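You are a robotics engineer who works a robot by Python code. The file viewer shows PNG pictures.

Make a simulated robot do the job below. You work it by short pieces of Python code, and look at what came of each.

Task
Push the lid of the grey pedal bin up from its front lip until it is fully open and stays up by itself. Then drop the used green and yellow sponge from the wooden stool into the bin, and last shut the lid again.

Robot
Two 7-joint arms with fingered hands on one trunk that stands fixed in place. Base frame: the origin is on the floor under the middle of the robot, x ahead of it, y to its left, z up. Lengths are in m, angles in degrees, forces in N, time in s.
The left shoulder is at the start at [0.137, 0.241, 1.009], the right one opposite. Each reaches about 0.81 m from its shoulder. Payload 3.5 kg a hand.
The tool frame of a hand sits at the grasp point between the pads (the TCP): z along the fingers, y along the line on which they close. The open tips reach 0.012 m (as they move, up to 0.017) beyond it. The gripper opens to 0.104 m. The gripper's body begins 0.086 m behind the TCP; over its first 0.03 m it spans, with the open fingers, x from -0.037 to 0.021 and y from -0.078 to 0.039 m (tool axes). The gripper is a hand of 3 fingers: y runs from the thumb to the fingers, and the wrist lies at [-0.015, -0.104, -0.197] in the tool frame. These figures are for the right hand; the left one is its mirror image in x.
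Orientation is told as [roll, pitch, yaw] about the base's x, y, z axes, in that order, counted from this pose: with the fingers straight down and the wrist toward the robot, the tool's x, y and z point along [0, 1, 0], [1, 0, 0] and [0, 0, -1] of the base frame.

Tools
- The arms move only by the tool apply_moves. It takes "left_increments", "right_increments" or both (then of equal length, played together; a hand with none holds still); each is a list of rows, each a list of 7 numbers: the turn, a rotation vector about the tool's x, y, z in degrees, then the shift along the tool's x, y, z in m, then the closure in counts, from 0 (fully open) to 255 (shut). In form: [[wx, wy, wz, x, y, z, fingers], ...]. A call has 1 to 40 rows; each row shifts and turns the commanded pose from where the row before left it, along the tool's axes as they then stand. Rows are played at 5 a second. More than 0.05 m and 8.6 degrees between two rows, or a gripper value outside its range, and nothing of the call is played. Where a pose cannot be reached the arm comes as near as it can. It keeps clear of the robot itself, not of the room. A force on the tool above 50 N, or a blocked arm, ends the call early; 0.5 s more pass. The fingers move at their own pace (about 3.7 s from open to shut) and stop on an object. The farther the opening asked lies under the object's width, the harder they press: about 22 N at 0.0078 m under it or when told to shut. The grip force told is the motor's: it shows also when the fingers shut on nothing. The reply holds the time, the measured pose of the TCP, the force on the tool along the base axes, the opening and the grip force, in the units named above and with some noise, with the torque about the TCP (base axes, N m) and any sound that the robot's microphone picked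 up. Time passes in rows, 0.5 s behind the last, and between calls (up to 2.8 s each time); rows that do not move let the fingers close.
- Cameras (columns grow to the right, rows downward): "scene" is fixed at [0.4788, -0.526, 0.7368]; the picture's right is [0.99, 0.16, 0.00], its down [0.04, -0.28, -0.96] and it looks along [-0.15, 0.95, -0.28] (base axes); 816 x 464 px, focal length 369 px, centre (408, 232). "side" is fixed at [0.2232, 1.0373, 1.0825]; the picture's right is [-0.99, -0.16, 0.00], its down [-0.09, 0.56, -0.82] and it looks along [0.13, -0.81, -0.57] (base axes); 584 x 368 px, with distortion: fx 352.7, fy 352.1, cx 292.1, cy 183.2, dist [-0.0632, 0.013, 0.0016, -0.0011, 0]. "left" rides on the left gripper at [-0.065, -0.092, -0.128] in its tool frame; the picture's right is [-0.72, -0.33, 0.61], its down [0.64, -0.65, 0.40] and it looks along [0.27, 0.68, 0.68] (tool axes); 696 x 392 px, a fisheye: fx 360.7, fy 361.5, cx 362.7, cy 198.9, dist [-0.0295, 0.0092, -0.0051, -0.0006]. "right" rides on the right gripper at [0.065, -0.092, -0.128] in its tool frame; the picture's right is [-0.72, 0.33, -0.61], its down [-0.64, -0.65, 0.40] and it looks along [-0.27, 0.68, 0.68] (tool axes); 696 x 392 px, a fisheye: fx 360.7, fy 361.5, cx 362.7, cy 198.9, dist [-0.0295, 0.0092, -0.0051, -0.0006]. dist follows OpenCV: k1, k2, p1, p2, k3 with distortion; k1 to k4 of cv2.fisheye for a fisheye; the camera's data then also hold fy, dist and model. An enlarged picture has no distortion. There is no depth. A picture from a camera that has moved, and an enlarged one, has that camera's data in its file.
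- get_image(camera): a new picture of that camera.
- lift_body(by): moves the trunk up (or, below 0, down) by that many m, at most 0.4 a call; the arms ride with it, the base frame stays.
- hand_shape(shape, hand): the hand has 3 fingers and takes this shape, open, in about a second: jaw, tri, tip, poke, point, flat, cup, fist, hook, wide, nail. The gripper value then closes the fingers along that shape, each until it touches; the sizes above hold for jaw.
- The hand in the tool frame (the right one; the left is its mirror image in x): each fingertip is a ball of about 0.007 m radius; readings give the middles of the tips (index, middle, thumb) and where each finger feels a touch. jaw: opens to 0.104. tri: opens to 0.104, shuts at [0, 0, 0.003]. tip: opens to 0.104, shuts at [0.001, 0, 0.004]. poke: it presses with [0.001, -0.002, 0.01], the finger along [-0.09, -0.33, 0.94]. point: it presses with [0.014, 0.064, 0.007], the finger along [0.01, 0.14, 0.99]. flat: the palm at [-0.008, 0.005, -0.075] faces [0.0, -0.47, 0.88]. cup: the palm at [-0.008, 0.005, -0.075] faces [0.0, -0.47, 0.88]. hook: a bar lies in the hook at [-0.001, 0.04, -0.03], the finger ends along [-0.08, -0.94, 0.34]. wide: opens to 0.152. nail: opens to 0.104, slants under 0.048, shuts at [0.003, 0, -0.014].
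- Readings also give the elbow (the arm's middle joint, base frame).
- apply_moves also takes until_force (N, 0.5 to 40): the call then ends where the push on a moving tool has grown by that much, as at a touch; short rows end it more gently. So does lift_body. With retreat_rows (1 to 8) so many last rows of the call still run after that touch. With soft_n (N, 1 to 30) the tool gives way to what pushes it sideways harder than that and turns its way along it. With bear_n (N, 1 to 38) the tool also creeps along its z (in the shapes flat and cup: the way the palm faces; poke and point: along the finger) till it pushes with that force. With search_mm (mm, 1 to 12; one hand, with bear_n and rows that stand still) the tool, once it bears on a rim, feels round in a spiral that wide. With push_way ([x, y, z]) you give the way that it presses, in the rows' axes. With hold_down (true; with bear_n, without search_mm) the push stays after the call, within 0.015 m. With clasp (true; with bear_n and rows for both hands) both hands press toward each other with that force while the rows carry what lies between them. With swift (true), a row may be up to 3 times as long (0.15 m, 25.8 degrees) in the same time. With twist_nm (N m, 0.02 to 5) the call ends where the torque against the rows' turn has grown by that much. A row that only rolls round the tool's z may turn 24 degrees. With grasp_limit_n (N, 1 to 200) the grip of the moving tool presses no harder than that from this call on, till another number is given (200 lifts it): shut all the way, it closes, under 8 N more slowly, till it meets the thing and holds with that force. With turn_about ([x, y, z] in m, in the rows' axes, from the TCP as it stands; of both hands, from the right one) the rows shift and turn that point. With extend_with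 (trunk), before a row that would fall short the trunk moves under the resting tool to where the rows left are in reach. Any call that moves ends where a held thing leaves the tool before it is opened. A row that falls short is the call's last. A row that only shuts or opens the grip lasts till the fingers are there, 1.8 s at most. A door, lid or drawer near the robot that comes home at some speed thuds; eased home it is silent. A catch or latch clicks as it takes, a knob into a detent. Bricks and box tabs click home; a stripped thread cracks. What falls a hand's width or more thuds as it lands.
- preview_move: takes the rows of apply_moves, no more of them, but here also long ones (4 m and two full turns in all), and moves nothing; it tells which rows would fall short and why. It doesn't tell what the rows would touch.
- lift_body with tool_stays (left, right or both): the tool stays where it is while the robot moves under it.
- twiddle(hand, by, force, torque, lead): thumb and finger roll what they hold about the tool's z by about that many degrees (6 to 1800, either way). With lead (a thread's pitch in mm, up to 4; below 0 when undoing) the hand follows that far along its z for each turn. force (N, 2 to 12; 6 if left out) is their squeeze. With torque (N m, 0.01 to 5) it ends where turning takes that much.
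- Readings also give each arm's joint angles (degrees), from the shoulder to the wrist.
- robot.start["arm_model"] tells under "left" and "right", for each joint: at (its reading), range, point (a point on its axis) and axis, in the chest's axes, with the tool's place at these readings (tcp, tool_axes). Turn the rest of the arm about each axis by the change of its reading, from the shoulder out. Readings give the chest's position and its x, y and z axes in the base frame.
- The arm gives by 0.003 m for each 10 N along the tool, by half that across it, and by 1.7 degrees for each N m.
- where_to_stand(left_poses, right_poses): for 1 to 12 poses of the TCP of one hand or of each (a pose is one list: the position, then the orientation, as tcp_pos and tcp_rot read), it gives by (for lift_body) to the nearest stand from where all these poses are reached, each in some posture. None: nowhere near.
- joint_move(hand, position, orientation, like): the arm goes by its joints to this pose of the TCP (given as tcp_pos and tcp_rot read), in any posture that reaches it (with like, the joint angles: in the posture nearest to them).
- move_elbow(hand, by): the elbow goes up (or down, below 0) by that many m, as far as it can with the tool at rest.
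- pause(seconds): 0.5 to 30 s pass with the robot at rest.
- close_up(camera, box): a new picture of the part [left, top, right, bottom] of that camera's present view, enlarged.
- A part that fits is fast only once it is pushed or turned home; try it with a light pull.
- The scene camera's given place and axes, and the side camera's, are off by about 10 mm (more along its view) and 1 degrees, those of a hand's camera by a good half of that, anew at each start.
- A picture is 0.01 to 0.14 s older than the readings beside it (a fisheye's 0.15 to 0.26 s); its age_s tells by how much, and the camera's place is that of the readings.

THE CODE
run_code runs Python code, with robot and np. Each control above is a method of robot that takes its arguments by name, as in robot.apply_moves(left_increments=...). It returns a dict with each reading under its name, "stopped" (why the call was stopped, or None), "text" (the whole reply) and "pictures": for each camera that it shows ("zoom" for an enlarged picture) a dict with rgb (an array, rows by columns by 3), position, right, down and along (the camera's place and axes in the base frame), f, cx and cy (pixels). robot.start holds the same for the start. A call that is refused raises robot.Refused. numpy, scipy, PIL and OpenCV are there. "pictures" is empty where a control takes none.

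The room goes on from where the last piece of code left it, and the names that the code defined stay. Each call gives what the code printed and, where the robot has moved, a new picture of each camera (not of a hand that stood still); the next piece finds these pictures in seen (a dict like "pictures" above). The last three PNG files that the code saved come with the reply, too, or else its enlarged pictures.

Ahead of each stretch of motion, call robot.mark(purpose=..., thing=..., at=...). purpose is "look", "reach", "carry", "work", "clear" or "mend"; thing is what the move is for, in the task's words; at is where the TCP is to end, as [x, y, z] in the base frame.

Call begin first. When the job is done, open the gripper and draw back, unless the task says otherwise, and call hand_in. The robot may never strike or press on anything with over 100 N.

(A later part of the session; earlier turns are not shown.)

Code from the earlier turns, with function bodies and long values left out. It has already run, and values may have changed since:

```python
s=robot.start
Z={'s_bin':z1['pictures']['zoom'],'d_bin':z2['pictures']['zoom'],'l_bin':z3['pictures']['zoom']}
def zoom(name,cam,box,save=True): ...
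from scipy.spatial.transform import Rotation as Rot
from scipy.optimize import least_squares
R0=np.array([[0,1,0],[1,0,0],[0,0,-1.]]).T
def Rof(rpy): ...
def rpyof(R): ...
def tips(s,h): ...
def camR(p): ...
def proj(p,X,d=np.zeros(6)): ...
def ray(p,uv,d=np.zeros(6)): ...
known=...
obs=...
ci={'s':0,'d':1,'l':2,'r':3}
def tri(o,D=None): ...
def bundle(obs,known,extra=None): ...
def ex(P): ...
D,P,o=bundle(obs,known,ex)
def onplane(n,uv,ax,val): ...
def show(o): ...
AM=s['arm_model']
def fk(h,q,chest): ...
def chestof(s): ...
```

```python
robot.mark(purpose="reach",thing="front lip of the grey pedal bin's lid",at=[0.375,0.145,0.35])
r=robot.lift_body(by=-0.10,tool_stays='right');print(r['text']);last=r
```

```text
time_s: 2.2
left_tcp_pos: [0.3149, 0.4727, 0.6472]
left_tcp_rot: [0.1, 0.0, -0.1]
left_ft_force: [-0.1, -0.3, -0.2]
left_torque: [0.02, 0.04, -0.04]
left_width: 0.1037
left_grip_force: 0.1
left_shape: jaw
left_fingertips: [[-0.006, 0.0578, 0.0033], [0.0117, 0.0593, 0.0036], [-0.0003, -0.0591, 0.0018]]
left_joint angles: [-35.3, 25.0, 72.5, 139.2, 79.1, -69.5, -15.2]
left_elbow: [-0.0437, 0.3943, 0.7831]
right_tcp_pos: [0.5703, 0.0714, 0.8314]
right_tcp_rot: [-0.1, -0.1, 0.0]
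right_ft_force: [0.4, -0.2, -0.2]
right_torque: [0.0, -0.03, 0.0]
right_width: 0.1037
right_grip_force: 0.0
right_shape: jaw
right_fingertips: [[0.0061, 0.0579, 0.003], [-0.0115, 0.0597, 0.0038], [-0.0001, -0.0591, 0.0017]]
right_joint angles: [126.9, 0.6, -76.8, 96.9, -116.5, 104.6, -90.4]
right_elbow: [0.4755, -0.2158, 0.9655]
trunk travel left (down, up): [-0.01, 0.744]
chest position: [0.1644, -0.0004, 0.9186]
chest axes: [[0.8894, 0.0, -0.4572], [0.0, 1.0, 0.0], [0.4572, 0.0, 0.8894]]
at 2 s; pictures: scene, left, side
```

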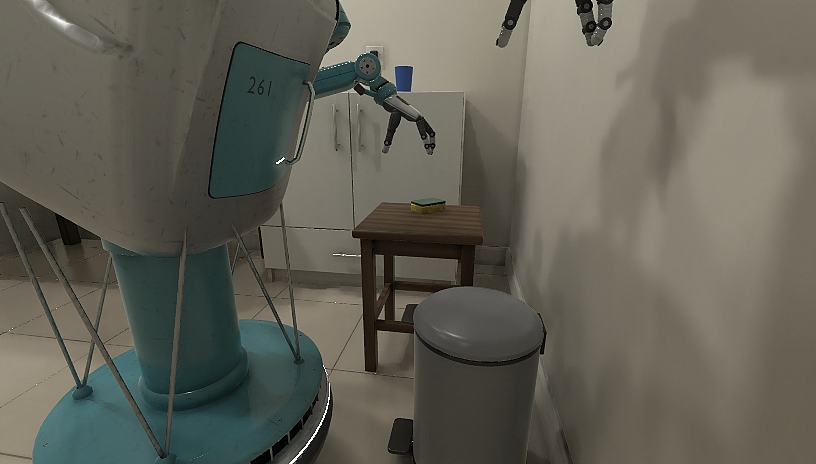

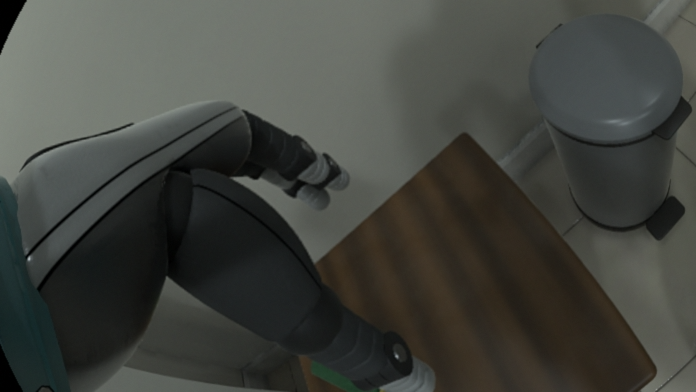

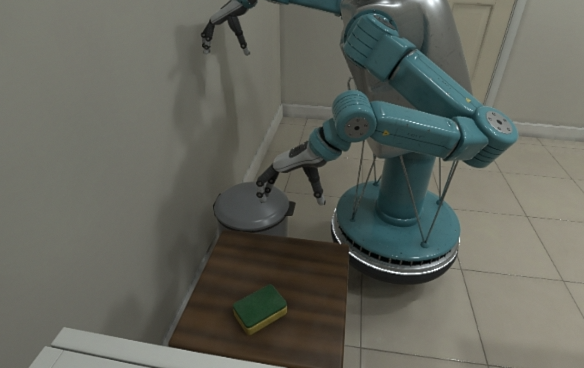

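```python
from scipy.spatial.transform import Slerp
from scipy.interpolate import CubicSpline
# dome profile: lowest silhouette ray at each radius
C=np.array([0.506,0.148])
sil=[('s_bin',u) for u in [(365,102),(300,107),(240,124),(190,154),(160,186),(450,111),(520,133),(590,173)]]+[('d_bin',u) for u in [(290,78),(220,87),(160,115),(350,85),(410,114),(440,148)]]+[('l_bin',u) for u in [(340,169),(250,181),(430,182),(490,219)]]
for n,uv in sil:
    c,v=ray(Z[n],uv,D[ci[n[0]]]);t=np.linspace(.4,1.5,4000);X=c+t[:,None]*v;rr=np.hypot(*(X[:,:2]-C).T)
    print(n,[round(X[rr<q,2].min(),3) if (rr<q).any() else None for q in (0.04,.06,.08,.095,.105,.115,.122)])
def Ry(a): return Rot.from_euler('y',a,degrees=True).as_matrix()
def Rz(a): return Rot.from_euler('z',a,degrees=True).as_matrix()
def Rx(a): return Rot.from_euler('x',a,degrees=True).as_matrix()
cmd=[np.array(last['left_tcp_pos']),Rof(last['left_tcp_rot']),0]
def rows_of(poses,start=None):
    p,R=(start or cmd)[:2];rows=[]
    for p2,R2,g in poses:
        rows.append([*map(float,np.degrees(Rot.from_matrix(R.T@R2).as_rotvec())),*map(float,R.T@(p2-p)),int(round(g))]);p,R=p2,R2
    return rows
def go(poses,**kw):
    global cmd,last
    r=robot.apply_moves(left_increments=rows_of(poses),**kw);last=r
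    if r['stopped']: cmd=[np.array(r['left_tcp_pos']),Rof(r['left_tcp_rot']),poses[-1][2]]
    else: cmd=list(poses[-1])
    print('\n'.join(l for l in r['text'].split('\n') if not l.startswith('right_')));print('stopped',r['stopped'],'aim',poses[-1][0],rpyof(poses[-1][1]),'\ntips',tips(r,'left'))
    return r
def bez(ctrl,R2,g,n,start=None,rs=(0,1)):
    p,R,g0=(start or cmd);c=np.array([p]+list(ctrl));sl=Slerp([0,1],Rot.from_matrix([R,R2]));out=[]
    def B(u):
        q=c.copy()
        while len(q)>1:q=q[:-1]*(1-u)+q[1:]*u
        return q[0]
    us=np.linspace(0,1,300);L=np.r_[0,np.cumsum(np.linalg.norm(np.diff([B(u) for u in us],axis=0),axis=1))]
    for i in range(1,n+1):
        t=i/n;e=0.3*t+0.7*(3*t*t-2*t**3);u=np.interp(e*L[-1],L,us)
        out.append((B(u),sl(np.clip((e-rs[0])/(rs[1]-rs[0]),0,1)).as_matrix(),g))
    return out
H=np.array([0.626,0.148,0.351])
def Rlid(th,rel,yaw=-20): return Ry(th)@Rz(yaw)@Ry(-(90+rel))@R0
R1=Rlid(0,-40);th_t=np.array([0,-0.037,0.006])
pu=np.array([0.364,0.148,0.330])-R1@th_t
pp=np.array([0.335,0.156,0.352])-R1@th_t
print(pu,pp,rpyof(R1),'wrist',pp+R1@[.015,-.104,-.197],'cam',pp+R1@[-.065,-.092,-.128])
app=bez([[0.40,0.27,0.62],[0.35,0.165,0.50],pp],R1,110,16)
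for p,R,g in app: print(p,'wrist',p+R@[.015,-.104,-.197],'cam',p+R@[-.065,-.092,-.128])
arc=[]
for th in range(0,101,5):
    R=Rlid(th,-40+0.65*th);arc.append((H+Ry(th)@[-0.255,0,0],R,110))
print(robot.preview_move(left_increments=rows_of(app+arc))['text'])
zoom('s_base2','scene',[180,0,480,400]);zoom('d_base2','side',[310,60,490,260])
```

```text
s_bin [np.float64(0.406), np.float64(0.395), np.float64(0.385), np.float64(0.378), np.float64(0.373), np.float64(0.369), np.float64(0.365)]
s_bin [None, np.float64(0.403), np.float64(0.388), np.float64(0.379), np.float64(0.374), np.float64(0.368), np.float64(0.365)]
s_bin [None, None, None, np.float64(0.383), np.float64(0.375), np.float64(0.367), np.float64(0.363)]
s_bin [None, None, None, None, None, np.float64(0.368), np.float64(0.36)]
s_bin [None, None, None, None, None, None, np.float64(0.365)]
s_bin [np.float64(0.406), np.float64(0.395), np.float64(0.385), np.float64(0.378), np.float64(0.373), np.float64(0.368), np.float64(0.365)]
s_bin [None, np.float64(0.405), np.float64(0.388), np.float64(0.378), np.float64(0.372), np.float64(0.367), np.float64(0.363)]
s_bin [None, None, None, np.float64(0.385), np.float64(0.374), np.float64(0.365), np.float64(0.36)]
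d_bin [np.float64(0.418), np.float64(0.404), np.float64(0.39), np.float64(0.379), np.float64(0.372), np.float64(0.365), np.float64(0.36)]
d_bin [np.float64(0.427), np.float64(0.408), np.float64(0.392), np.float64(0.38), np.float64(0.373), np.float64(0.366), np.float64(0.361)]
d_bin [None, None, np.float64(0.411), np.float64(0.386), np.float64(0.375), np.float64(0.365), np.float64(0.358)]
d_bin [None, np.float64(0.42), np.float64(0.396), np.float64(0.382), np.float64(0.374), np.float64(0.366), np.float64(0.36)]
d_bin [None, None, None, None, np.float64(0.383), np.float64(0.367), np.float64(0.358)]
d_bin [None, None, None, None, None, None, np.float64(0.36)]
l_bin [None, np.float64(0.435), np.float64(0.408), np.float64(0.39), np.float64(0.379), np.float64(0.368), np.float64(0.36)]
l_bin [np.float64(0.443), np.float64(0.423), np.float64(0.402), np.float64(0.387), np.float64(0.377), np.float64(0.367), np.float64(0.36)]
l_bin [None, None, np.float64(0.455), np.float64(0.405), np.float64(0.387), np.float64(0.371), np.float64(0.361)]
l_bin [None, None, None, None, None, np.float64(0.382), np.float64(0.364)]
[0.382  0.1414 0.3622] [0.353  0.1494 0.3842] [ -0. -50. -20.] wrist [0.1535 0.238  0.4312] cam [0.1831 0.1421 0.396 ]
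[0.3195 0.4616 0.6456] wrist [0.2111 0.4782 0.8401] cam [0.2239 0.3979 0.7716]
[0.3261 0.4444 0.6427] wrist [0.2112 0.4637 0.8332] cam [0.2253 0.3828 0.7656]
[0.3342 0.422  0.6381] wrist [0.211  0.4449 0.8229] cam [0.2267 0.3632 0.7567]
[0.3426 0.3953 0.6312] wrist [0.2101 0.4226 0.8087] cam [0.2277 0.3399 0.7442]
[0.3507 0.3652 0.6214] wrist [0.2081 0.3976 0.7901] cam [0.2277 0.3138 0.7277]
[0.3574 0.3329 0.6083] wrist [0.2047 0.3711 0.7666] cam [0.2263 0.286  0.7066]
[0.3622 0.3    0.5914] wrist [0.1998 0.3443 0.7381] cam [0.2232 0.2579 0.6808]
[0.3646 0.268  0.5707] wrist [0.1933 0.3187 0.7046] cam [0.2184 0.2308 0.6502]
[0.3647 0.2383 0.5466] wrist [0.1856 0.2955 0.6671] cam [0.2121 0.2062 0.6157]
[0.3629 0.2123 0.5199] wrist [0.1774 0.2758 0.6267] cam [0.2051 0.1852 0.5784]
[0.3601 0.191  0.4918] wrist [0.1695 0.2604 0.5852] cam [0.198  0.1685 0.5398]
[0.3571 0.1745 0.4637] wrist [0.1628 0.2494 0.5444] cam [0.1919 0.1564 0.5019]
[0.3547 0.1629 0.4374] wrist [0.1579 0.2426 0.5066] cam [0.1873 0.1486 0.4666]
[0.3533 0.1555 0.4143] wrist [0.155  0.2391 0.4738] cam [0.1846 0.1443 0.4359]
[0.3529 0.1514 0.3962] wrist [0.1538 0.238  0.4481] cam [0.1833 0.1425 0.4118]
[0.353  0.1494 0.3842] wrist [0.1535 0.238  0.4312] cam [0.1831 0.1421 0.396 ]
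left hand would fall short: row 3, 4, 5, 6, 7, 8, 9 (row 3: joint 4 at its end (1 is at the shoulder); short by 0.021 m and 2.0 degrees; another posture of the arm reaches the last pose; with extend_with the robot looks for a place from which the rows are in reach)
left fingertips at the last pose, as now bent (base frame): [[0.727, 0.15, 0.615], [0.727, 0.166, 0.609], [0.614, 0.139, 0.587]]
at 2 s; pictures: scene, side, s_base2.png, d_base2.png
```

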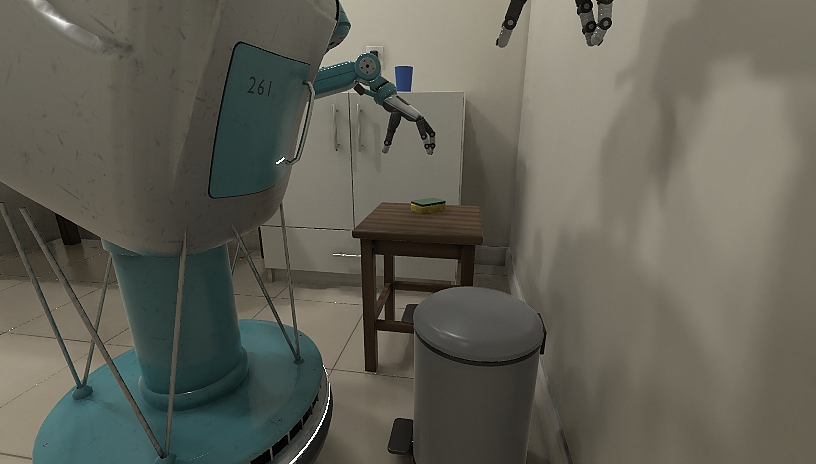

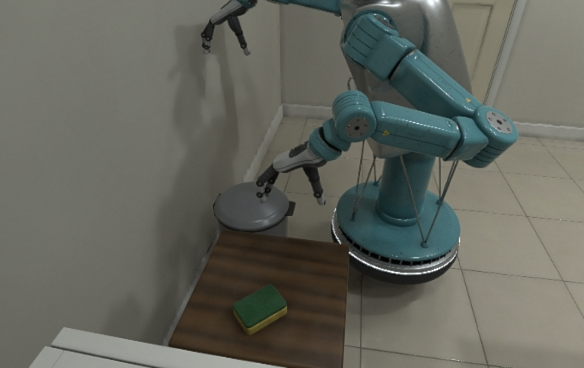

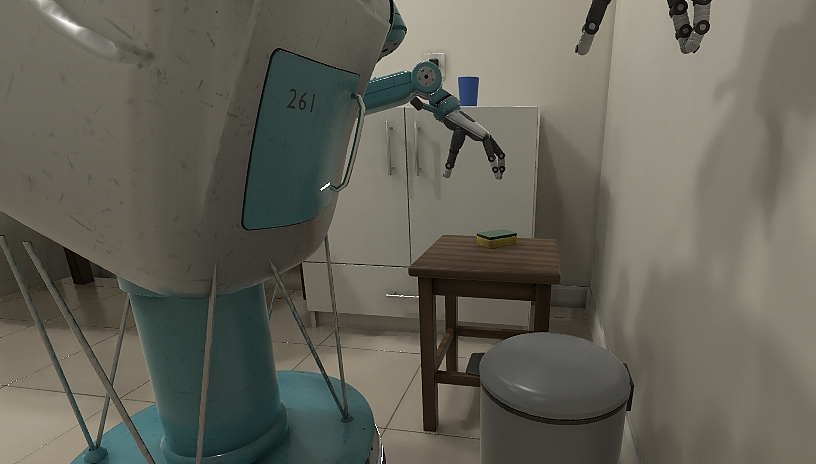

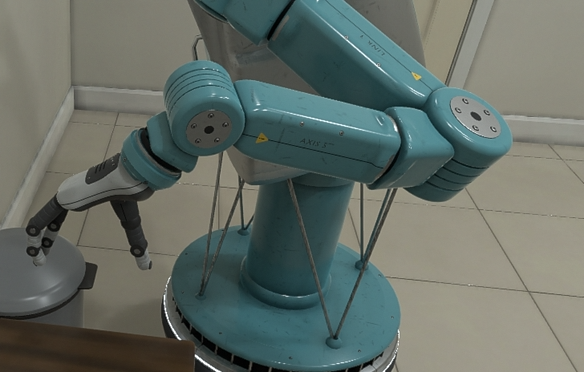

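```python
YAW=-24
R1=Rlid(0,-35,YAW);th_t=np.array([0,-0.04,0.006])
pp=np.array([0.342,0.158,0.375])-R1@th_t
app=bez([[0.41,0.42,0.57],[0.375,0.17,0.54],pp],R1,92,14,rs=(0,0.9))
print(pp,rpyof(R1))
for p,R,g in app[::2]: print(p,'wrist',p+R@[.015,-.104,-.197],'cam',p+R@[-.065,-.092,-.128])
arc=[(H+Ry(th)@[-0.255,0,0],Rlid(th,-35+0.6*th,YAW),110) for th in range(0,101,5)]
pv=robot.preview_move(left_increments=rows_of(app+arc))['text'];print(pv)
if 'fall short' not in pv:
    go(app)
    zoom('s_a','scene',[330,240,470,350]);zoom('d_a','side',[260,160,350,235])
```

```text
[0.3585 0.1507 0.4112] [ -0. -55. -24.]
[0.3242 0.4666 0.6394] wrist [0.214  0.4843 0.8328] cam [0.227  0.4037 0.7646]
[0.3509 0.4345 0.6135] wrist [0.2193 0.463  0.7916] cam [0.2363 0.38   0.7274]
[0.3712 0.3749 0.5825] wrist [0.2137 0.4197 0.7342] cam [0.2353 0.3331 0.6765]
[0.3785 0.3014 0.5496] wrist [0.1988 0.3657 0.6654] cam [0.2238 0.2748 0.6162]
[0.3756 0.23   0.5118] wrist [0.1828 0.3135 0.5874] cam [0.2092 0.2186 0.5473]
[0.3674 0.1767 0.467 ] wrist [0.1712 0.276  0.5055] cam [0.197  0.178  0.4735]
[0.3603 0.1535 0.4243] wrist [0.1644 0.2571 0.4521] cam [0.1898 0.1582 0.4224]
left hand would fall short: row 32, 33, 34, 35 (row 32: joint 5 at its end (1 is at the shoulder); short by 0.017 m and 2.0 degrees; another posture of the arm reaches the last pose; with extend_with the robot looks for a place from which the rows are in reach)
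left fingertips at the last pose, as now bent (base frame): [[0.727, 0.152, 0.615], [0.727, 0.168, 0.608], [0.614, 0.138, 0.588]]
at 2 s; pictures: scene, side
```

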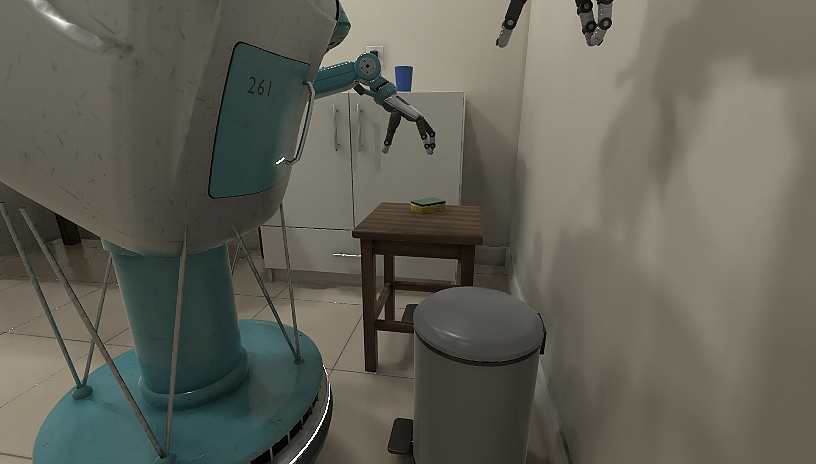

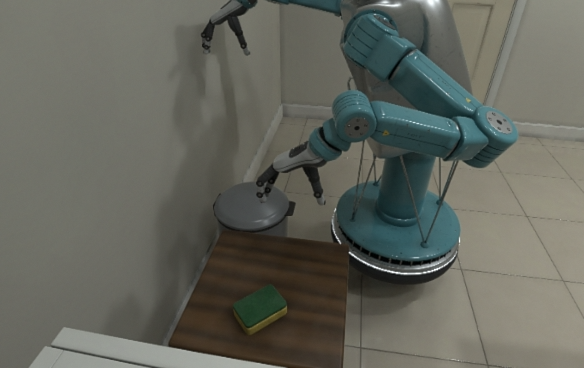

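```python
rng=np.array(AM['left']['range'])
def ikpath(poses,q0,chest,start,sub=4):
    q=np.array(q0,float);out=[];p0,Ra=start[:2]
    for p,R,g in poses:
        sl=Slerp([0,1],Rot.from_matrix([Ra,R]))
        for k in range(1,sub+1):
            pt=p0+(p-p0)*k/sub;Rt=sl(k/sub).as_matrix()
            for it in range(4):
                a,B,_=fk('left',q,chest)
                e=np.r_[pt-a,0.2*Rot.from_matrix(Rt@B.T).as_rotvec()];J=np.zeros((6,7))
                for j in range(7):
                    q2=q.copy();q2[j]+=.1;a2,B2,_=fk('left',q2,chest);J[:,j]=np.r_[a2-a,0.2*Rot.from_matrix(B2@B.T).as_rotvec()]/.1
                q+=J.T@np.linalg.solve(J@J.T+1e-10*np.eye(6),e)
        out.append((q.copy(),fk('left',q,chest)[2][3]));p0,Ra=p,R
    return out
for q,e in ikpath(app+arc,last['left_joint angles'],chestof(last),cmd,2)[::2]: print(q.round(0),e)
for yaw0,yaw1,rel0,rel1 in [(-24,-10,-35,25),(-24,0,-35,25),(-20,-10,-35,25),(-20,0,-38,25),(-24,-24,-35,45),(-24,0,-35,45),(-20,-20,-35,25),(-20,-20,-40,25),(-15,0,-40,30)]:
    R1=Rlid(0,rel0,yaw0);pp=np.array([0.342,0.158,0.375])-R1@th_t
    a=bez([[0.41,0.42,0.57],[0.375,0.17,0.54],pp],R1,92,14,rs=(0,0.9))
    b=[(H+Ry(th)@[-0.255,0,0],Rlid(th,rel0+(rel1-rel0)*th/100,yaw0+(yaw1-yaw0)*th/100),110) for th in range(0,106,5)]
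    print(yaw0,yaw1,rel0,rel1,robot.preview_move(left_increments=rows_of(a+b))['text'].split('\n')[0][:160])
```

```text
[-34.  25.  69. 139.  78. -67. -16.] [-0.0429  0.3899  0.7728]
[-29.  20.  59. 140.  74. -60. -22.] [-0.0396  0.3659  0.7457]
[-27.  10.  46. 140.  73. -49. -36.] [-0.0445  0.3114  0.7215]
[-28.  -0.  31. 135.  86. -39. -67.] [-0.0521  0.2524  0.7178]
[ -25.  -12.   23.  122.  107.  -46. -105.] [-0.0385  0.191   0.7078]
[ -19.  -17.   23.  103.  118.  -61. -130.] [-0.009   0.1629  0.6874]
[ -13.  -17.   24.   88.  121.  -68. -141.] [0.0149 0.1627 0.669 ]
[   1.  -12.   27.   60.  124.  -75. -154.] [0.0734 0.188  0.6315]
[  -9.  -16.   23.   82.  120.  -65. -139.] [0.0325 0.1688 0.6559]
[ -15.  -17.   19.   99.  114.  -55. -124.] [0.007  0.1623 0.6748]
[ -19.  -15.   14.  112.  106.  -44. -107.] [-0.0083  0.1688  0.6849]
[-19. -11.   9. 123.  90. -34. -83.] [-0.0119  0.1891  0.6825]
[-14. -12.   8. 130.  64. -37. -54.] [0.0092 0.1804 0.6679]
[ -4. -19.  11. 134.  45. -49. -37.] [0.0561 0.1464 0.6504]
[  7. -24.  12. 134.  30. -59. -26.] [0.1143 0.1245 0.6377]
[ 20. -26.  13. 130.  19. -67. -19.] [0.1736 0.1135 0.6343]
[ 31. -27.  15. 123.   9. -71. -13.] [0.2274 0.1104 0.6394]
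[ 41. -26.  16. 112.   1. -72.  -8.] [0.2742 0.1133 0.6501]
-24 -10 -35 25 left hand would fall short: row 30, 31, 32, 33, 34, 35, 36 (row 30: joint 5 at its end (1 is at the shoulder); short by 0.006 m and 1.0 degrees; another posture
-24 0 -35 25 left hand would fall short: row 31, 32, 33, 34, 35, 36 (row 31: joint 5 at its end (1 is at the shoulder); short by 0.019 m and 2.0 degrees; another posture of 
-20 -10 -35 25 every row is in reach
-20 0 -38 25 every row is in reach
-24 -24 -35 45 every row is in reach
-24 0 -35 45 every row is in reach
-20 -20 -35 25 every row is in reach
-20 -20 -40 25 every row is in reach
-15 0 -40 30 every row is in reach
at 2 s; pictures: scene, side
```

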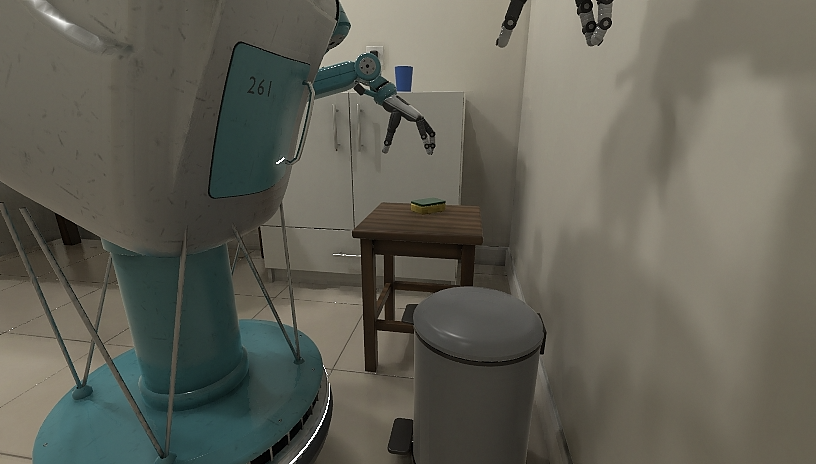

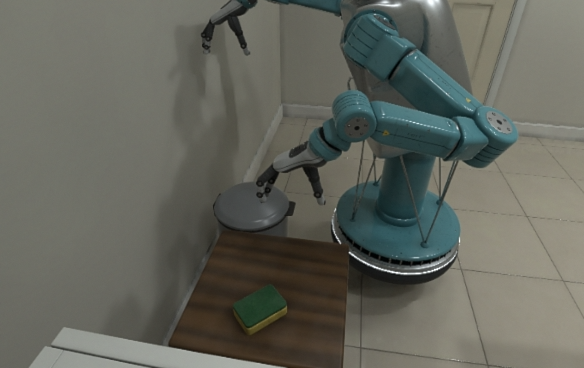

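```python
SH=fk('left',last['left_joint angles'],chestof(last))[2][1]
def elbow_for(w,ey):
    d=w-SH;L=np.linalg.norm(d);u=d/L;a,b=0.303,0.280;t=(a*a-b*b+L*L)/(2*L);rr=np.sqrt(max(a*a-t*t,0))
    e1=np.cross(u,[0,1,0]);e1/=np.linalg.norm(e1)
    if e1@[-1,0,-1]<0:e1=-e1
    e2=np.cross(u,e1);ph=np.radians(np.linspace(-89,89,357));E=SH+t*u+rr*(np.cos(ph)[:,None]*e1+np.sin(ph)[:,None]*e2)
    return E[np.argmin(abs(E[:,1]-ey))]
def bends(poses):
    for p,R,g in poses:
        w=p+R@[.015,-.104,-.197];ax=R@[0,.6,.8];o=[]
        for ey in (.28,.32,.36):
            e=elbow_for(w,ey);f=(w-e)/np.linalg.norm(w-e);n=np.cross(e-SH,w-e);n/=np.linalg.norm(n)
            o.append((round(np.degrees(np.arcsin(ax@n))),round(np.degrees(np.arctan2(ax@np.cross(n,f),ax@f)))))
        print(p.round(3),'w',w.round(3),o)
def path_rpy(ctrl,rc,g,n):
    # bezier in position and in rpy
    c=np.array([np.r_[cmd[0],rpyof(cmd[1])]]+[np.r_[a,b] for a,b in zip(ctrl,rc)])
    def B(u):
        q=c.copy()
        while len(q)>1:q=q[:-1]*(1-u)+q[1:]*u
        return q[0]
    us=np.linspace(0,1,300);W=np.array([1,1,1,.004,.004,.004]);L=np.r_[0,np.cumsum(np.linalg.norm(np.diff([B(u)*W for u in us],axis=0),axis=1))];out=[]
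    for i in range(1,n+1):
        t=i/n;e=0.4*t+0.6*(3*t*t-2*t**3);x=B(np.interp(e*L[-1],L,us));out.append((x[:3],Rof(x[3:]),g(t) if callable(g) else g))
    return out
YAW=-27
R1=Rlid(0,-37,YAW);pp=np.array([0.342,0.158,0.375])-R1@th_t
app=path_rpy([[0.385,0.36,0.60],[0.375,0.17,0.54],pp],[[0,-10,-30],[0,-42,-38],[0,-53,YAW]],88,14)
arc=[(H+Ry(th)@[-0.255,0,0],Rlid(th,-37+0.62*th,np.interp(th,[0,25,100],[YAW,-35,-35])),110) for th in range(0,106,5)]
bends(app+arc[::2])
print(np.abs(np.array(rows_of(app))).max(0))
print(robot.preview_move(left_increments=rows_of(app+arc))['text'])
```

```text
[0.322 0.461 0.642] w [0.215 0.481 0.837] [(14, -143), (47, -135), (74, -84)]
[0.33  0.444 0.635] w [0.219 0.472 0.827] [(16, -143), (61, -124), (74, -60)]
[0.34  0.421 0.626] w [0.223 0.46  0.812] [(50, -134), (71, -98), (70, -35)]
[0.349 0.393 0.615] w [0.226 0.444 0.794] [(68, -110), (72, -54), (62, -20)]
[0.357 0.362 0.602] w [0.226 0.427 0.77 ] [(72, -60), (65, -26), (54, -11)]
[0.364 0.327 0.586] w [0.224 0.407 0.741] [(65, -25), (55, -12), (45, -5)]
[0.368 0.292 0.568] w [0.221 0.386 0.707] [(56, -9), (46, -3), (36, 1)]
[0.37  0.258 0.548] w [0.216 0.364 0.669] [(48, 2), (38, 5), (28, 7)]
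[0.371 0.226 0.526] w [0.209 0.342 0.628] [(41, 12), (31, 14), (22, 15)]
[0.369 0.198 0.501] w [0.201 0.319 0.584] [(35, 22), (25, 23), (15, 24)]
[0.367 0.176 0.475] w [0.192 0.299 0.54 ] [(30, 32), (20, 32), (9, 32)]
[0.364 0.161 0.45 ] w [0.183 0.282 0.501] [(25, 41), (14, 41), (2, 41)]
[0.361 0.153 0.427] w [0.176 0.27  0.469] [(21, 48), (9, 48), (-5, 48)]
[0.359 0.149 0.411] w [0.17  0.262 0.446] [(18, 54), (4, 53), (-11, 54)]
[0.371 0.148 0.351] w [0.182 0.261 0.386] [(14, 64), (-6, 64), (-31, 64)]
[0.375 0.148 0.395] w [0.195 0.273 0.439] [(23, 50), (9, 50), (-7, 50)]
[0.386 0.148 0.438] w [0.215 0.283 0.487] [(28, 39), (17, 39), (4, 40)]
[0.405 0.148 0.478] w [0.238 0.286 0.533] [(31, 27), (20, 28), (9, 29)]
[0.431 0.148 0.515] w [0.264 0.283 0.576] [(30, 14), (21, 15), (11, 16)]
[0.462 0.148 0.546] w [0.295 0.279 0.616] [(30, -1), (21, 2), (12, 3)]
[0.498 0.148 0.572] w [0.332 0.273 0.652] [(28, -16), (21, -13), (14, -11)]
[0.539 0.148 0.591] w [0.372 0.266 0.681] [(26, -30), (21, -27), (15, -24)]
[0.582 0.148 0.602] w [0.417 0.258 0.705] [(23, -42), (19, -39), (15, -36)]
[0.626 0.148 0.606] w [0.464 0.248 0.723] [(19, -50), (18, -47), (16, -44)]
[0.67  0.148 0.602] w [0.513 0.237 0.733] [(16, -55), (16, -52), (16, -49)]
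[ 5.7267  1.1724  4.6306  0.0302  0.0157  0.0279 88.    ]
left hand would fall short: row 35, 36 (row 35: joint 3, 5 at its end (1 is at the shoulder); short by 0.022 m and 4.0 degrees; another posture of the arm reaches the last pose; with extend_with the robot looks for a place from which the rows are in reach)
left fingertips at the last pose, as now bent (base frame): [[0.749, 0.159, 0.606], [0.747, 0.172, 0.596], [0.636, 0.132, 0.587]]
at 2 s; pictures: scene, side
```

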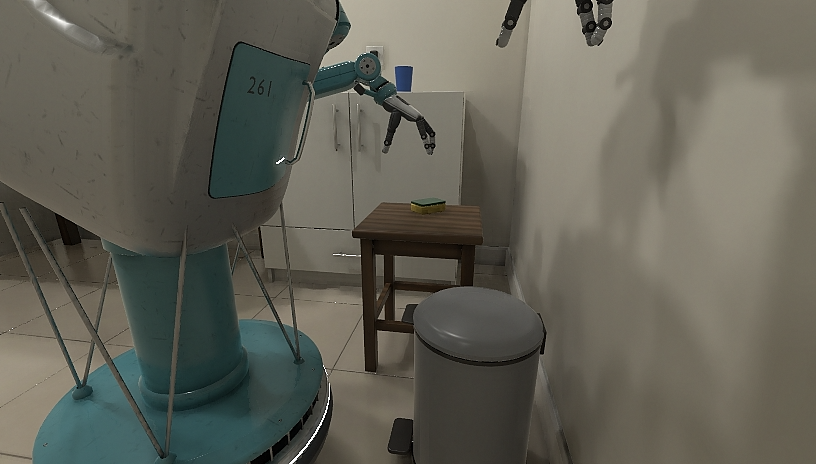

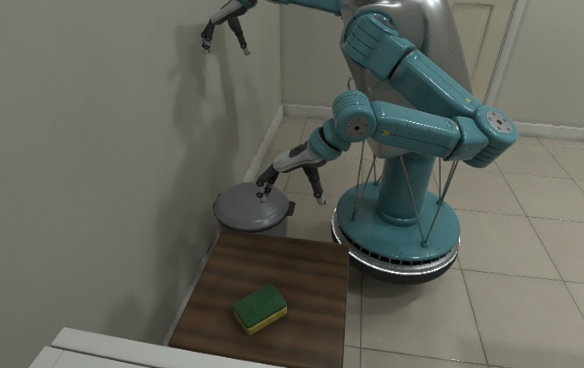

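```python
YAW=-19
R1=Rlid(0,-38,YAW);pp=np.array([0.343,0.157,0.375])-R1@th_t
app=bez([[0.41,0.42,0.57],[0.375,0.17,0.54],pp],R1,85,14,rs=(0,0.9))
arc=[(H+Ry(th)@[-0.255,0,0],Rlid(th,-38+0.63*th,YAW+0.1*th),110) for th in range(0,106,5)]
pv=robot.preview_move(left_increments=rows_of(app+arc))['text'];print(pv)
if 'fall short' not in pv:
    go(app)
    zoom('s_a','scene',[330,240,470,350]);zoom('d_a','side',[260,160,350,235]);zoom('l_a','left',[230,130,530,392])
```

```text
every row is in reach
left fingertips at the last pose, as now bent (base frame): [[0.749, 0.147, 0.609], [0.749, 0.163, 0.605], [0.635, 0.144, 0.583]]
time_s: 5.9
left_tcp_pos: [0.3627, 0.1502, 0.41]
left_tcp_rot: [-0.3, -52.2, -18.7]
left_ft_force: [-0.2, -0.4, -0.4]
left_torque: [-0.01, 0.01, 0.02]
left_width: 0.07
left_grip_force: 0.0
left_shape: jaw
left_fingertips: [[-0.0061, 0.0421, 0.0051], [0.0117, 0.0416, 0.0037], [-0.0007, -0.0429, 0.0029]]
left_joint angles: [-7.4, 28.0, -37.9, 87.5, 35.0, 52.0, -25.6]
left_elbow: [0.0457, 0.368, 0.669]
left joints allow a turn about the tool's z of: [250.0, -40.0]
trunk travel left (down, up): [-0.01, 0.744]
chest position: [0.1641, 0.0002, 0.9165]
chest axes: [[0.8885, 0.0, -0.4589], [0.0, 1.0, 0.0], [0.4589, 0.0, 0.8885]]
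stopped None aim [0.3618 0.1505 0.4102] [  0. -52. -19.] 
tips [[0.389  0.1348 0.4402]
 [0.3934 0.1521 0.4406]
 [0.3397 0.1572 0.3743]]
at 6 s; pictures: scene, left, side, s_a.png, d_a.png, l_a.png
```

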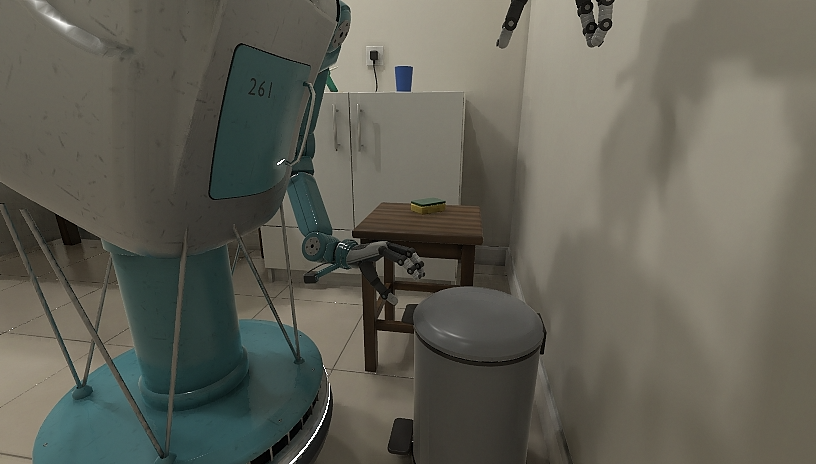

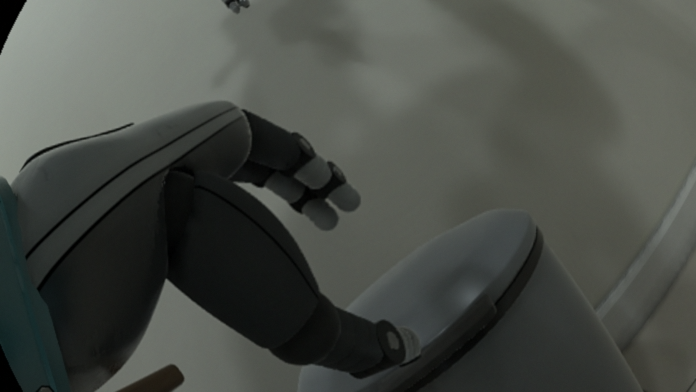

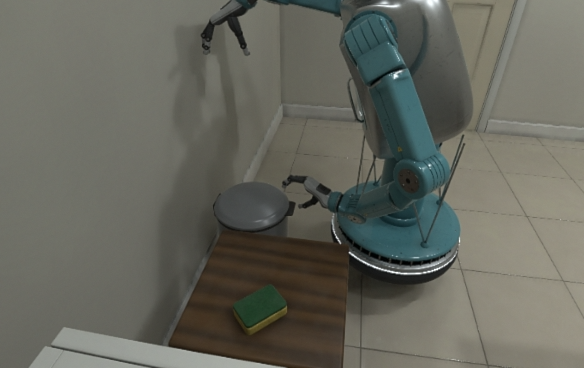

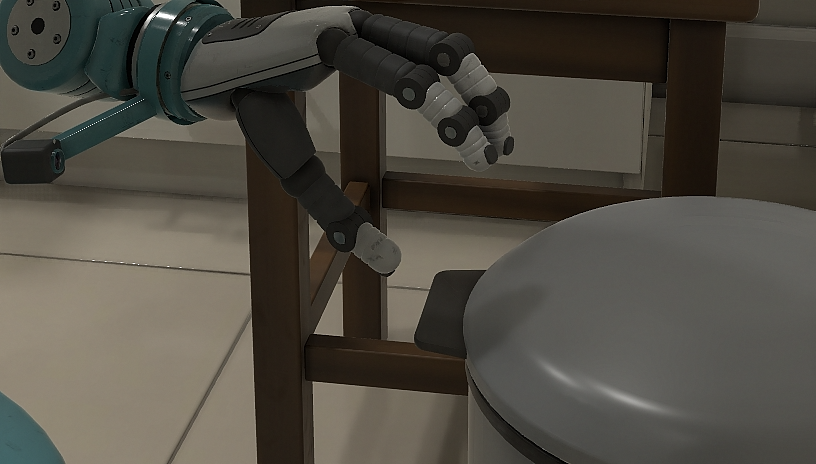

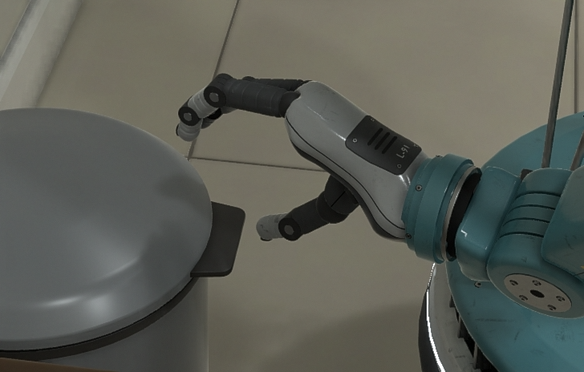

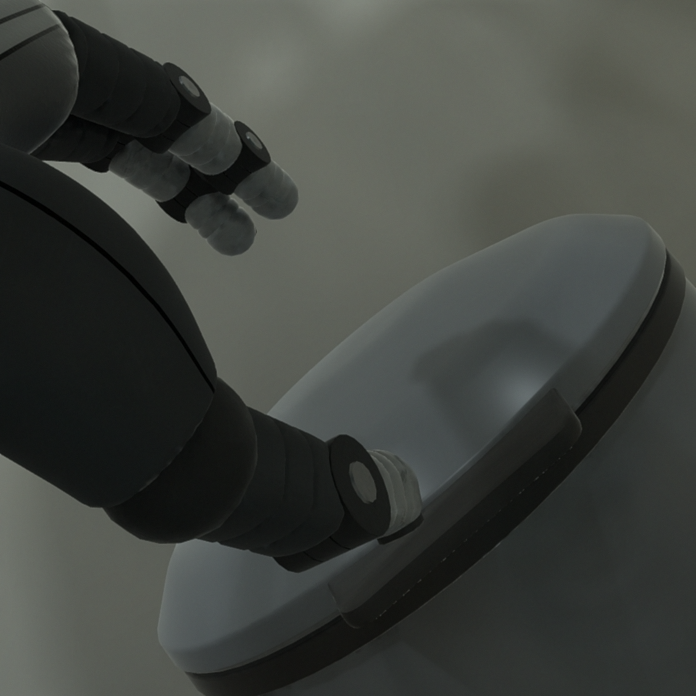

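```python
t=tips(last,'left')
known+=[('s_a',t[2],(385,256)),('s_a',t[0],(478,154)),('d_a',t[2],(268,227)),('d_a',t[1],(188,130))]
for n,X,uv in known[-4:]: print(n,proj(Z[n],X,D[ci[n[0]]]),uv)
print(proj(Z['l_a'],t,D[2]),[proj(Z['l_a'],P[k],D[2]) for k in ('lip-','lip+','root-','root+')])
obs['lip-'].append(('l_a',(584,423)));obs['lip+'].append(('l_a',(350,628)));obs['root-'].append(('l_a',(556,387)));obs['root+'].append(('l_a',(329,584)))
D,P,o=bundle(obs,known,ex)
print(np.degrees(D[:,:3]),D[:,3:])
for k in P: print(k,P[k])
show([('s_a',(385,256)),('d_a',(268,227))]);print(t[2])
show([('s_a',(346,230)),('d_a',(290,224))])
show([('s_a',(303,175)),('d_a',(338,202))])
```

```text
s_a [386.4743 255.0722] (385, 256)
s_a [482.6327 156.1406] (478, 154)
d_a [268.3618 228.3229] (268, 227)
d_a [188.4298 133.9279] (188, 130)
[[293.4021 192.7951]
 [247.5239 231.5574]
 [404.0737 479.5651]] [array([590.5744, 400.7018]), array([369.4   , 594.2111]), array([564.7934, 375.5015]), array([351.9973, 567.587 ])]
cost 17.161617983514468 maxres 1.7177722176125674
[[-1.0612 -0.206  -0.3681]
 [-0.2753 -0.1634 -0.1986]
 [-0.0806 -0.1865  0.742 ]
 [-0.2841  0.1455 -0.1014]] [[-0.0022 -0.0007  0.02  ]
 [ 0.0018 -0.005  -0.0136]
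 [ 0.0026  0.0024  0.0066]
 [ 0.0039  0.0008 -0.0045]]
lip- [0.3612 0.1176 0.3526]
lip+ [0.3607 0.1859 0.353 ]
root+ [0.3859 0.1904 0.3549]
root- [0.3859 0.1133 0.3545]
h+ [0.6303 0.1855 0.3566]
h- [0.6303 0.1179 0.3566]
st-- [0.1841 0.3831 0.4477]
st+- [0.5193 0.3839 0.4477]
st++ [0.5198 0.7206 0.4477]
sp0 [0.3455 0.5644 0.4811]
sp1 [0.3003 0.6123 0.4811]
sp2 [0.3672 0.6762 0.4812]
sp3 [0.4123 0.6308 0.4812]
[0.3399 0.158  0.3735] [array([0.7, 0.1]), array([ 0.6, -0.1])]
[0.3397 0.1572 0.3743]
[0.3221 0.1634 0.3829] [array([6. , 0.5]), array([ 4.5, -0.4])]
[0.2954 0.1686 0.4081] [array([-2.9, -0.3]), array([-2.1,  0.2])]
at 6 s; pictures: none, as the robot has not moved
```

```python
def thumb(g): return np.array([-0.0007,np.interp(g,[0,85,255],[-0.0591,-0.0429,-0.008]),0.003])
ins=bez([np.array([0.343,0.157,0.335])-R1@thumb(85),np.array([0.347,0.156,0.329])-R1@thumb(85),np.array([0.367,0.155,0.329])-R1@thumb(85)],R1,85,6)
for p,R,g in ins: print(p+R@thumb(85))
go(ins)
zoom('s_b','scene',[360,270,460,350]);zoom('l_b','left',[300,200,530,392])
```

```text
[0.3395 0.1576 0.3683]
[0.341  0.1573 0.3574]
[0.3438 0.1569 0.3443]
[0.3505 0.1561 0.3329]
[0.3608 0.1553 0.3293]
[0.367 0.155 0.329]
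time_s: 7.5
left_tcp_pos: [0.3892, 0.1478, 0.3656]
left_tcp_rot: [-0.3, -52.1, -18.6]
left_ft_force: [-0.2, -0.4, 0.5]
left_torque: [0.01, 0.02, 0.01]
left_width: 0.07
left_grip_force: 0.0
left_shape: jaw
left_fingertips: [[-0.0061, 0.0421, 0.0051], [0.0117, 0.0416, 0.0037], [-0.0007, -0.0429, 0.0029]]
left_joint angles: [2.2, 22.9, -40.2, 71.9, 32.7, 55.3, -19.7]
left_elbow: [0.0802, 0.3415, 0.639]
left joints allow a turn about the tool's z of: [270.0, -60.0]
trunk travel left (down, up): [-0.01, 0.744]
chest position: [0.1641, 0.0002, 0.9165]
chest axes: [[0.8885, 0.0, -0.4589], [0.0, 1.0, 0.0], [0.4589, 0.0, 0.8885]]
stopped None aim [0.39   0.1478 0.3647] [  0. -52. -19.] 
tips [[0.4155 0.1325 0.3957]
 [0.42   0.1498 0.3961]
 [0.3662 0.1548 0.33  ]]
at 8 s; pictures: scene, left, side, s_b.png, l_b.png
```

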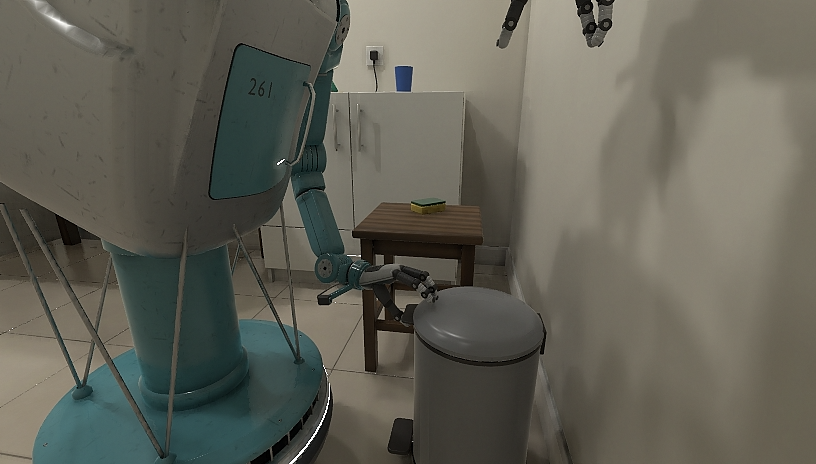

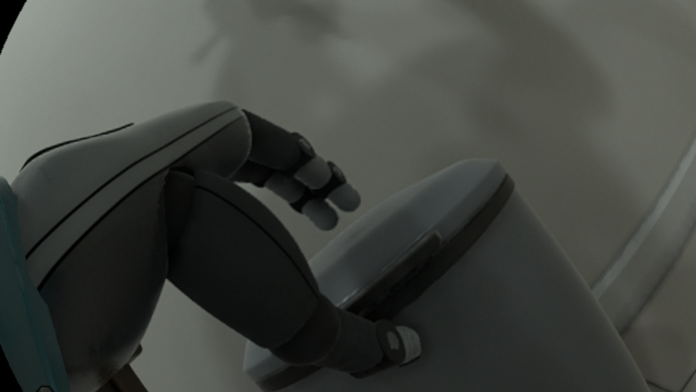

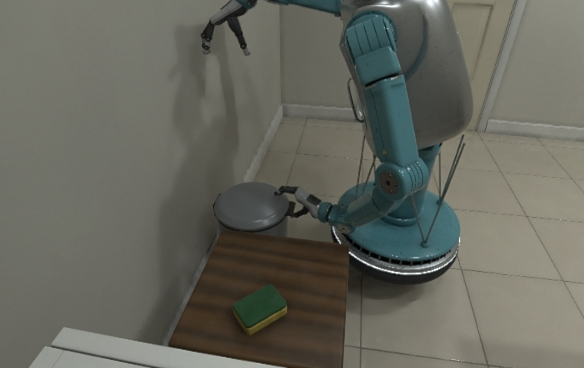

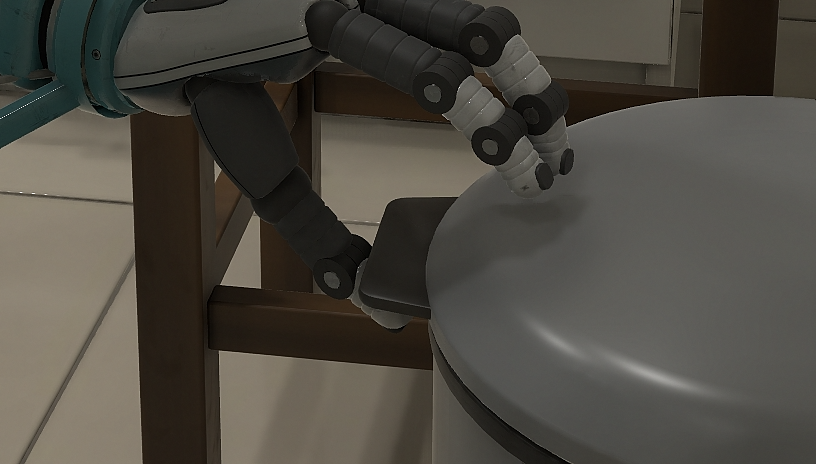

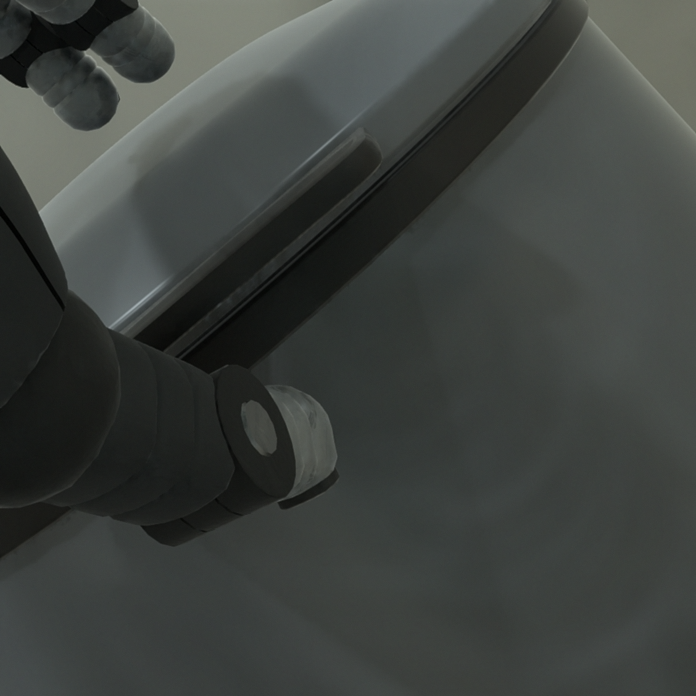

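```python
H=np.array([0.626,0.150,0.351])
def lidpose(th,g,rad,nor,rel=None,yaw=None,dy=0.005):
    R=Rlid(th,-38+0.63*th if rel is None else rel,YAW+0.1*th if yaw is None else yaw)
    return (H+Ry(th)@[rad,dy,nor]-R@thumb(g),R,g)
up=[lidpose(0,85,-0.259,-0.018)]
for th in [0.6,2,4,7,11,15,20,25,30,35,40,45,50,54,57,60]:
    up.append(lidpose(th,np.interp(th,[11,60],[85,175]),np.interp(th,[0,15,60],[-0.259,-0.259,-0.254]),np.interp(th,[0,40],[-0.016,-0.011])))
rest=[lidpose(th,200,-0.25,-0.011) for th in range(65,106,5)]
pv=robot.preview_move(left_increments=rows_of(up+rest))['text'];print(pv)
if 'fall short' not in pv:
    robot.mark(purpose="work",thing="lid of the grey pedal bin (push it up from its front lip)",at=[0.655,0.15,0.605])
    go(up)
    zoom('s_c','scene',[410,170,590,380]);zoom('d_c','side',[190,120,310,240]);zoom('l_c','left',[280,160,530,392])
```

```text
every row is in reach
left fingertips at the last pose, as now bent (base frame): [[0.74, 0.154, 0.609], [0.739, 0.171, 0.607], [0.657, 0.154, 0.591]]
time_s: 12.6
left_tcp_pos: [0.5092, 0.1581, 0.5799]
left_tcp_rot: [-13.1, -30.0, 0.1]
left_ft_force: [-1.1, 1.0, 0.2]
left_torque: [-0.01, 0.0, 0.0]
left_width: 0.0311
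left_grip_force: 0.1
left_shape: jaw
left_fingertips: [[-0.0062, 0.0238, 0.0042], [0.0113, 0.0236, 0.0041], [-0.0001, -0.0299, 0.0039]]
left_touch: [-, -, [0.0, -0.0222, 0.0041]]
left_joint angles: [-1.5, 14.3, -13.0, 138.9, -6.9, -40.1, 25.6]
left_elbow: [0.0647, 0.3087, 0.6345]
left joints allow a turn about the tool's z of: [80.0, -10.0]
trunk travel left (down, up): [-0.01, 0.744]
chest position: [0.1658, 0.0008, 0.9163]
chest axes: [[0.8877, 0.0, -0.4604], [0.0, 1.0, 0.0], [0.4604, 0.0, 0.8877]]
stopped None aim [0.5093 0.1563 0.58  ] [-12.9742 -29.8051  -0.0518] 
tips [[0.5312 0.1511 0.5895]
 [0.5329 0.1682 0.586 ]
 [0.4852 0.1571 0.5617]]
at 13 s; pictures: scene, left, side, s_c.png, d_c.png, l_c.png
```

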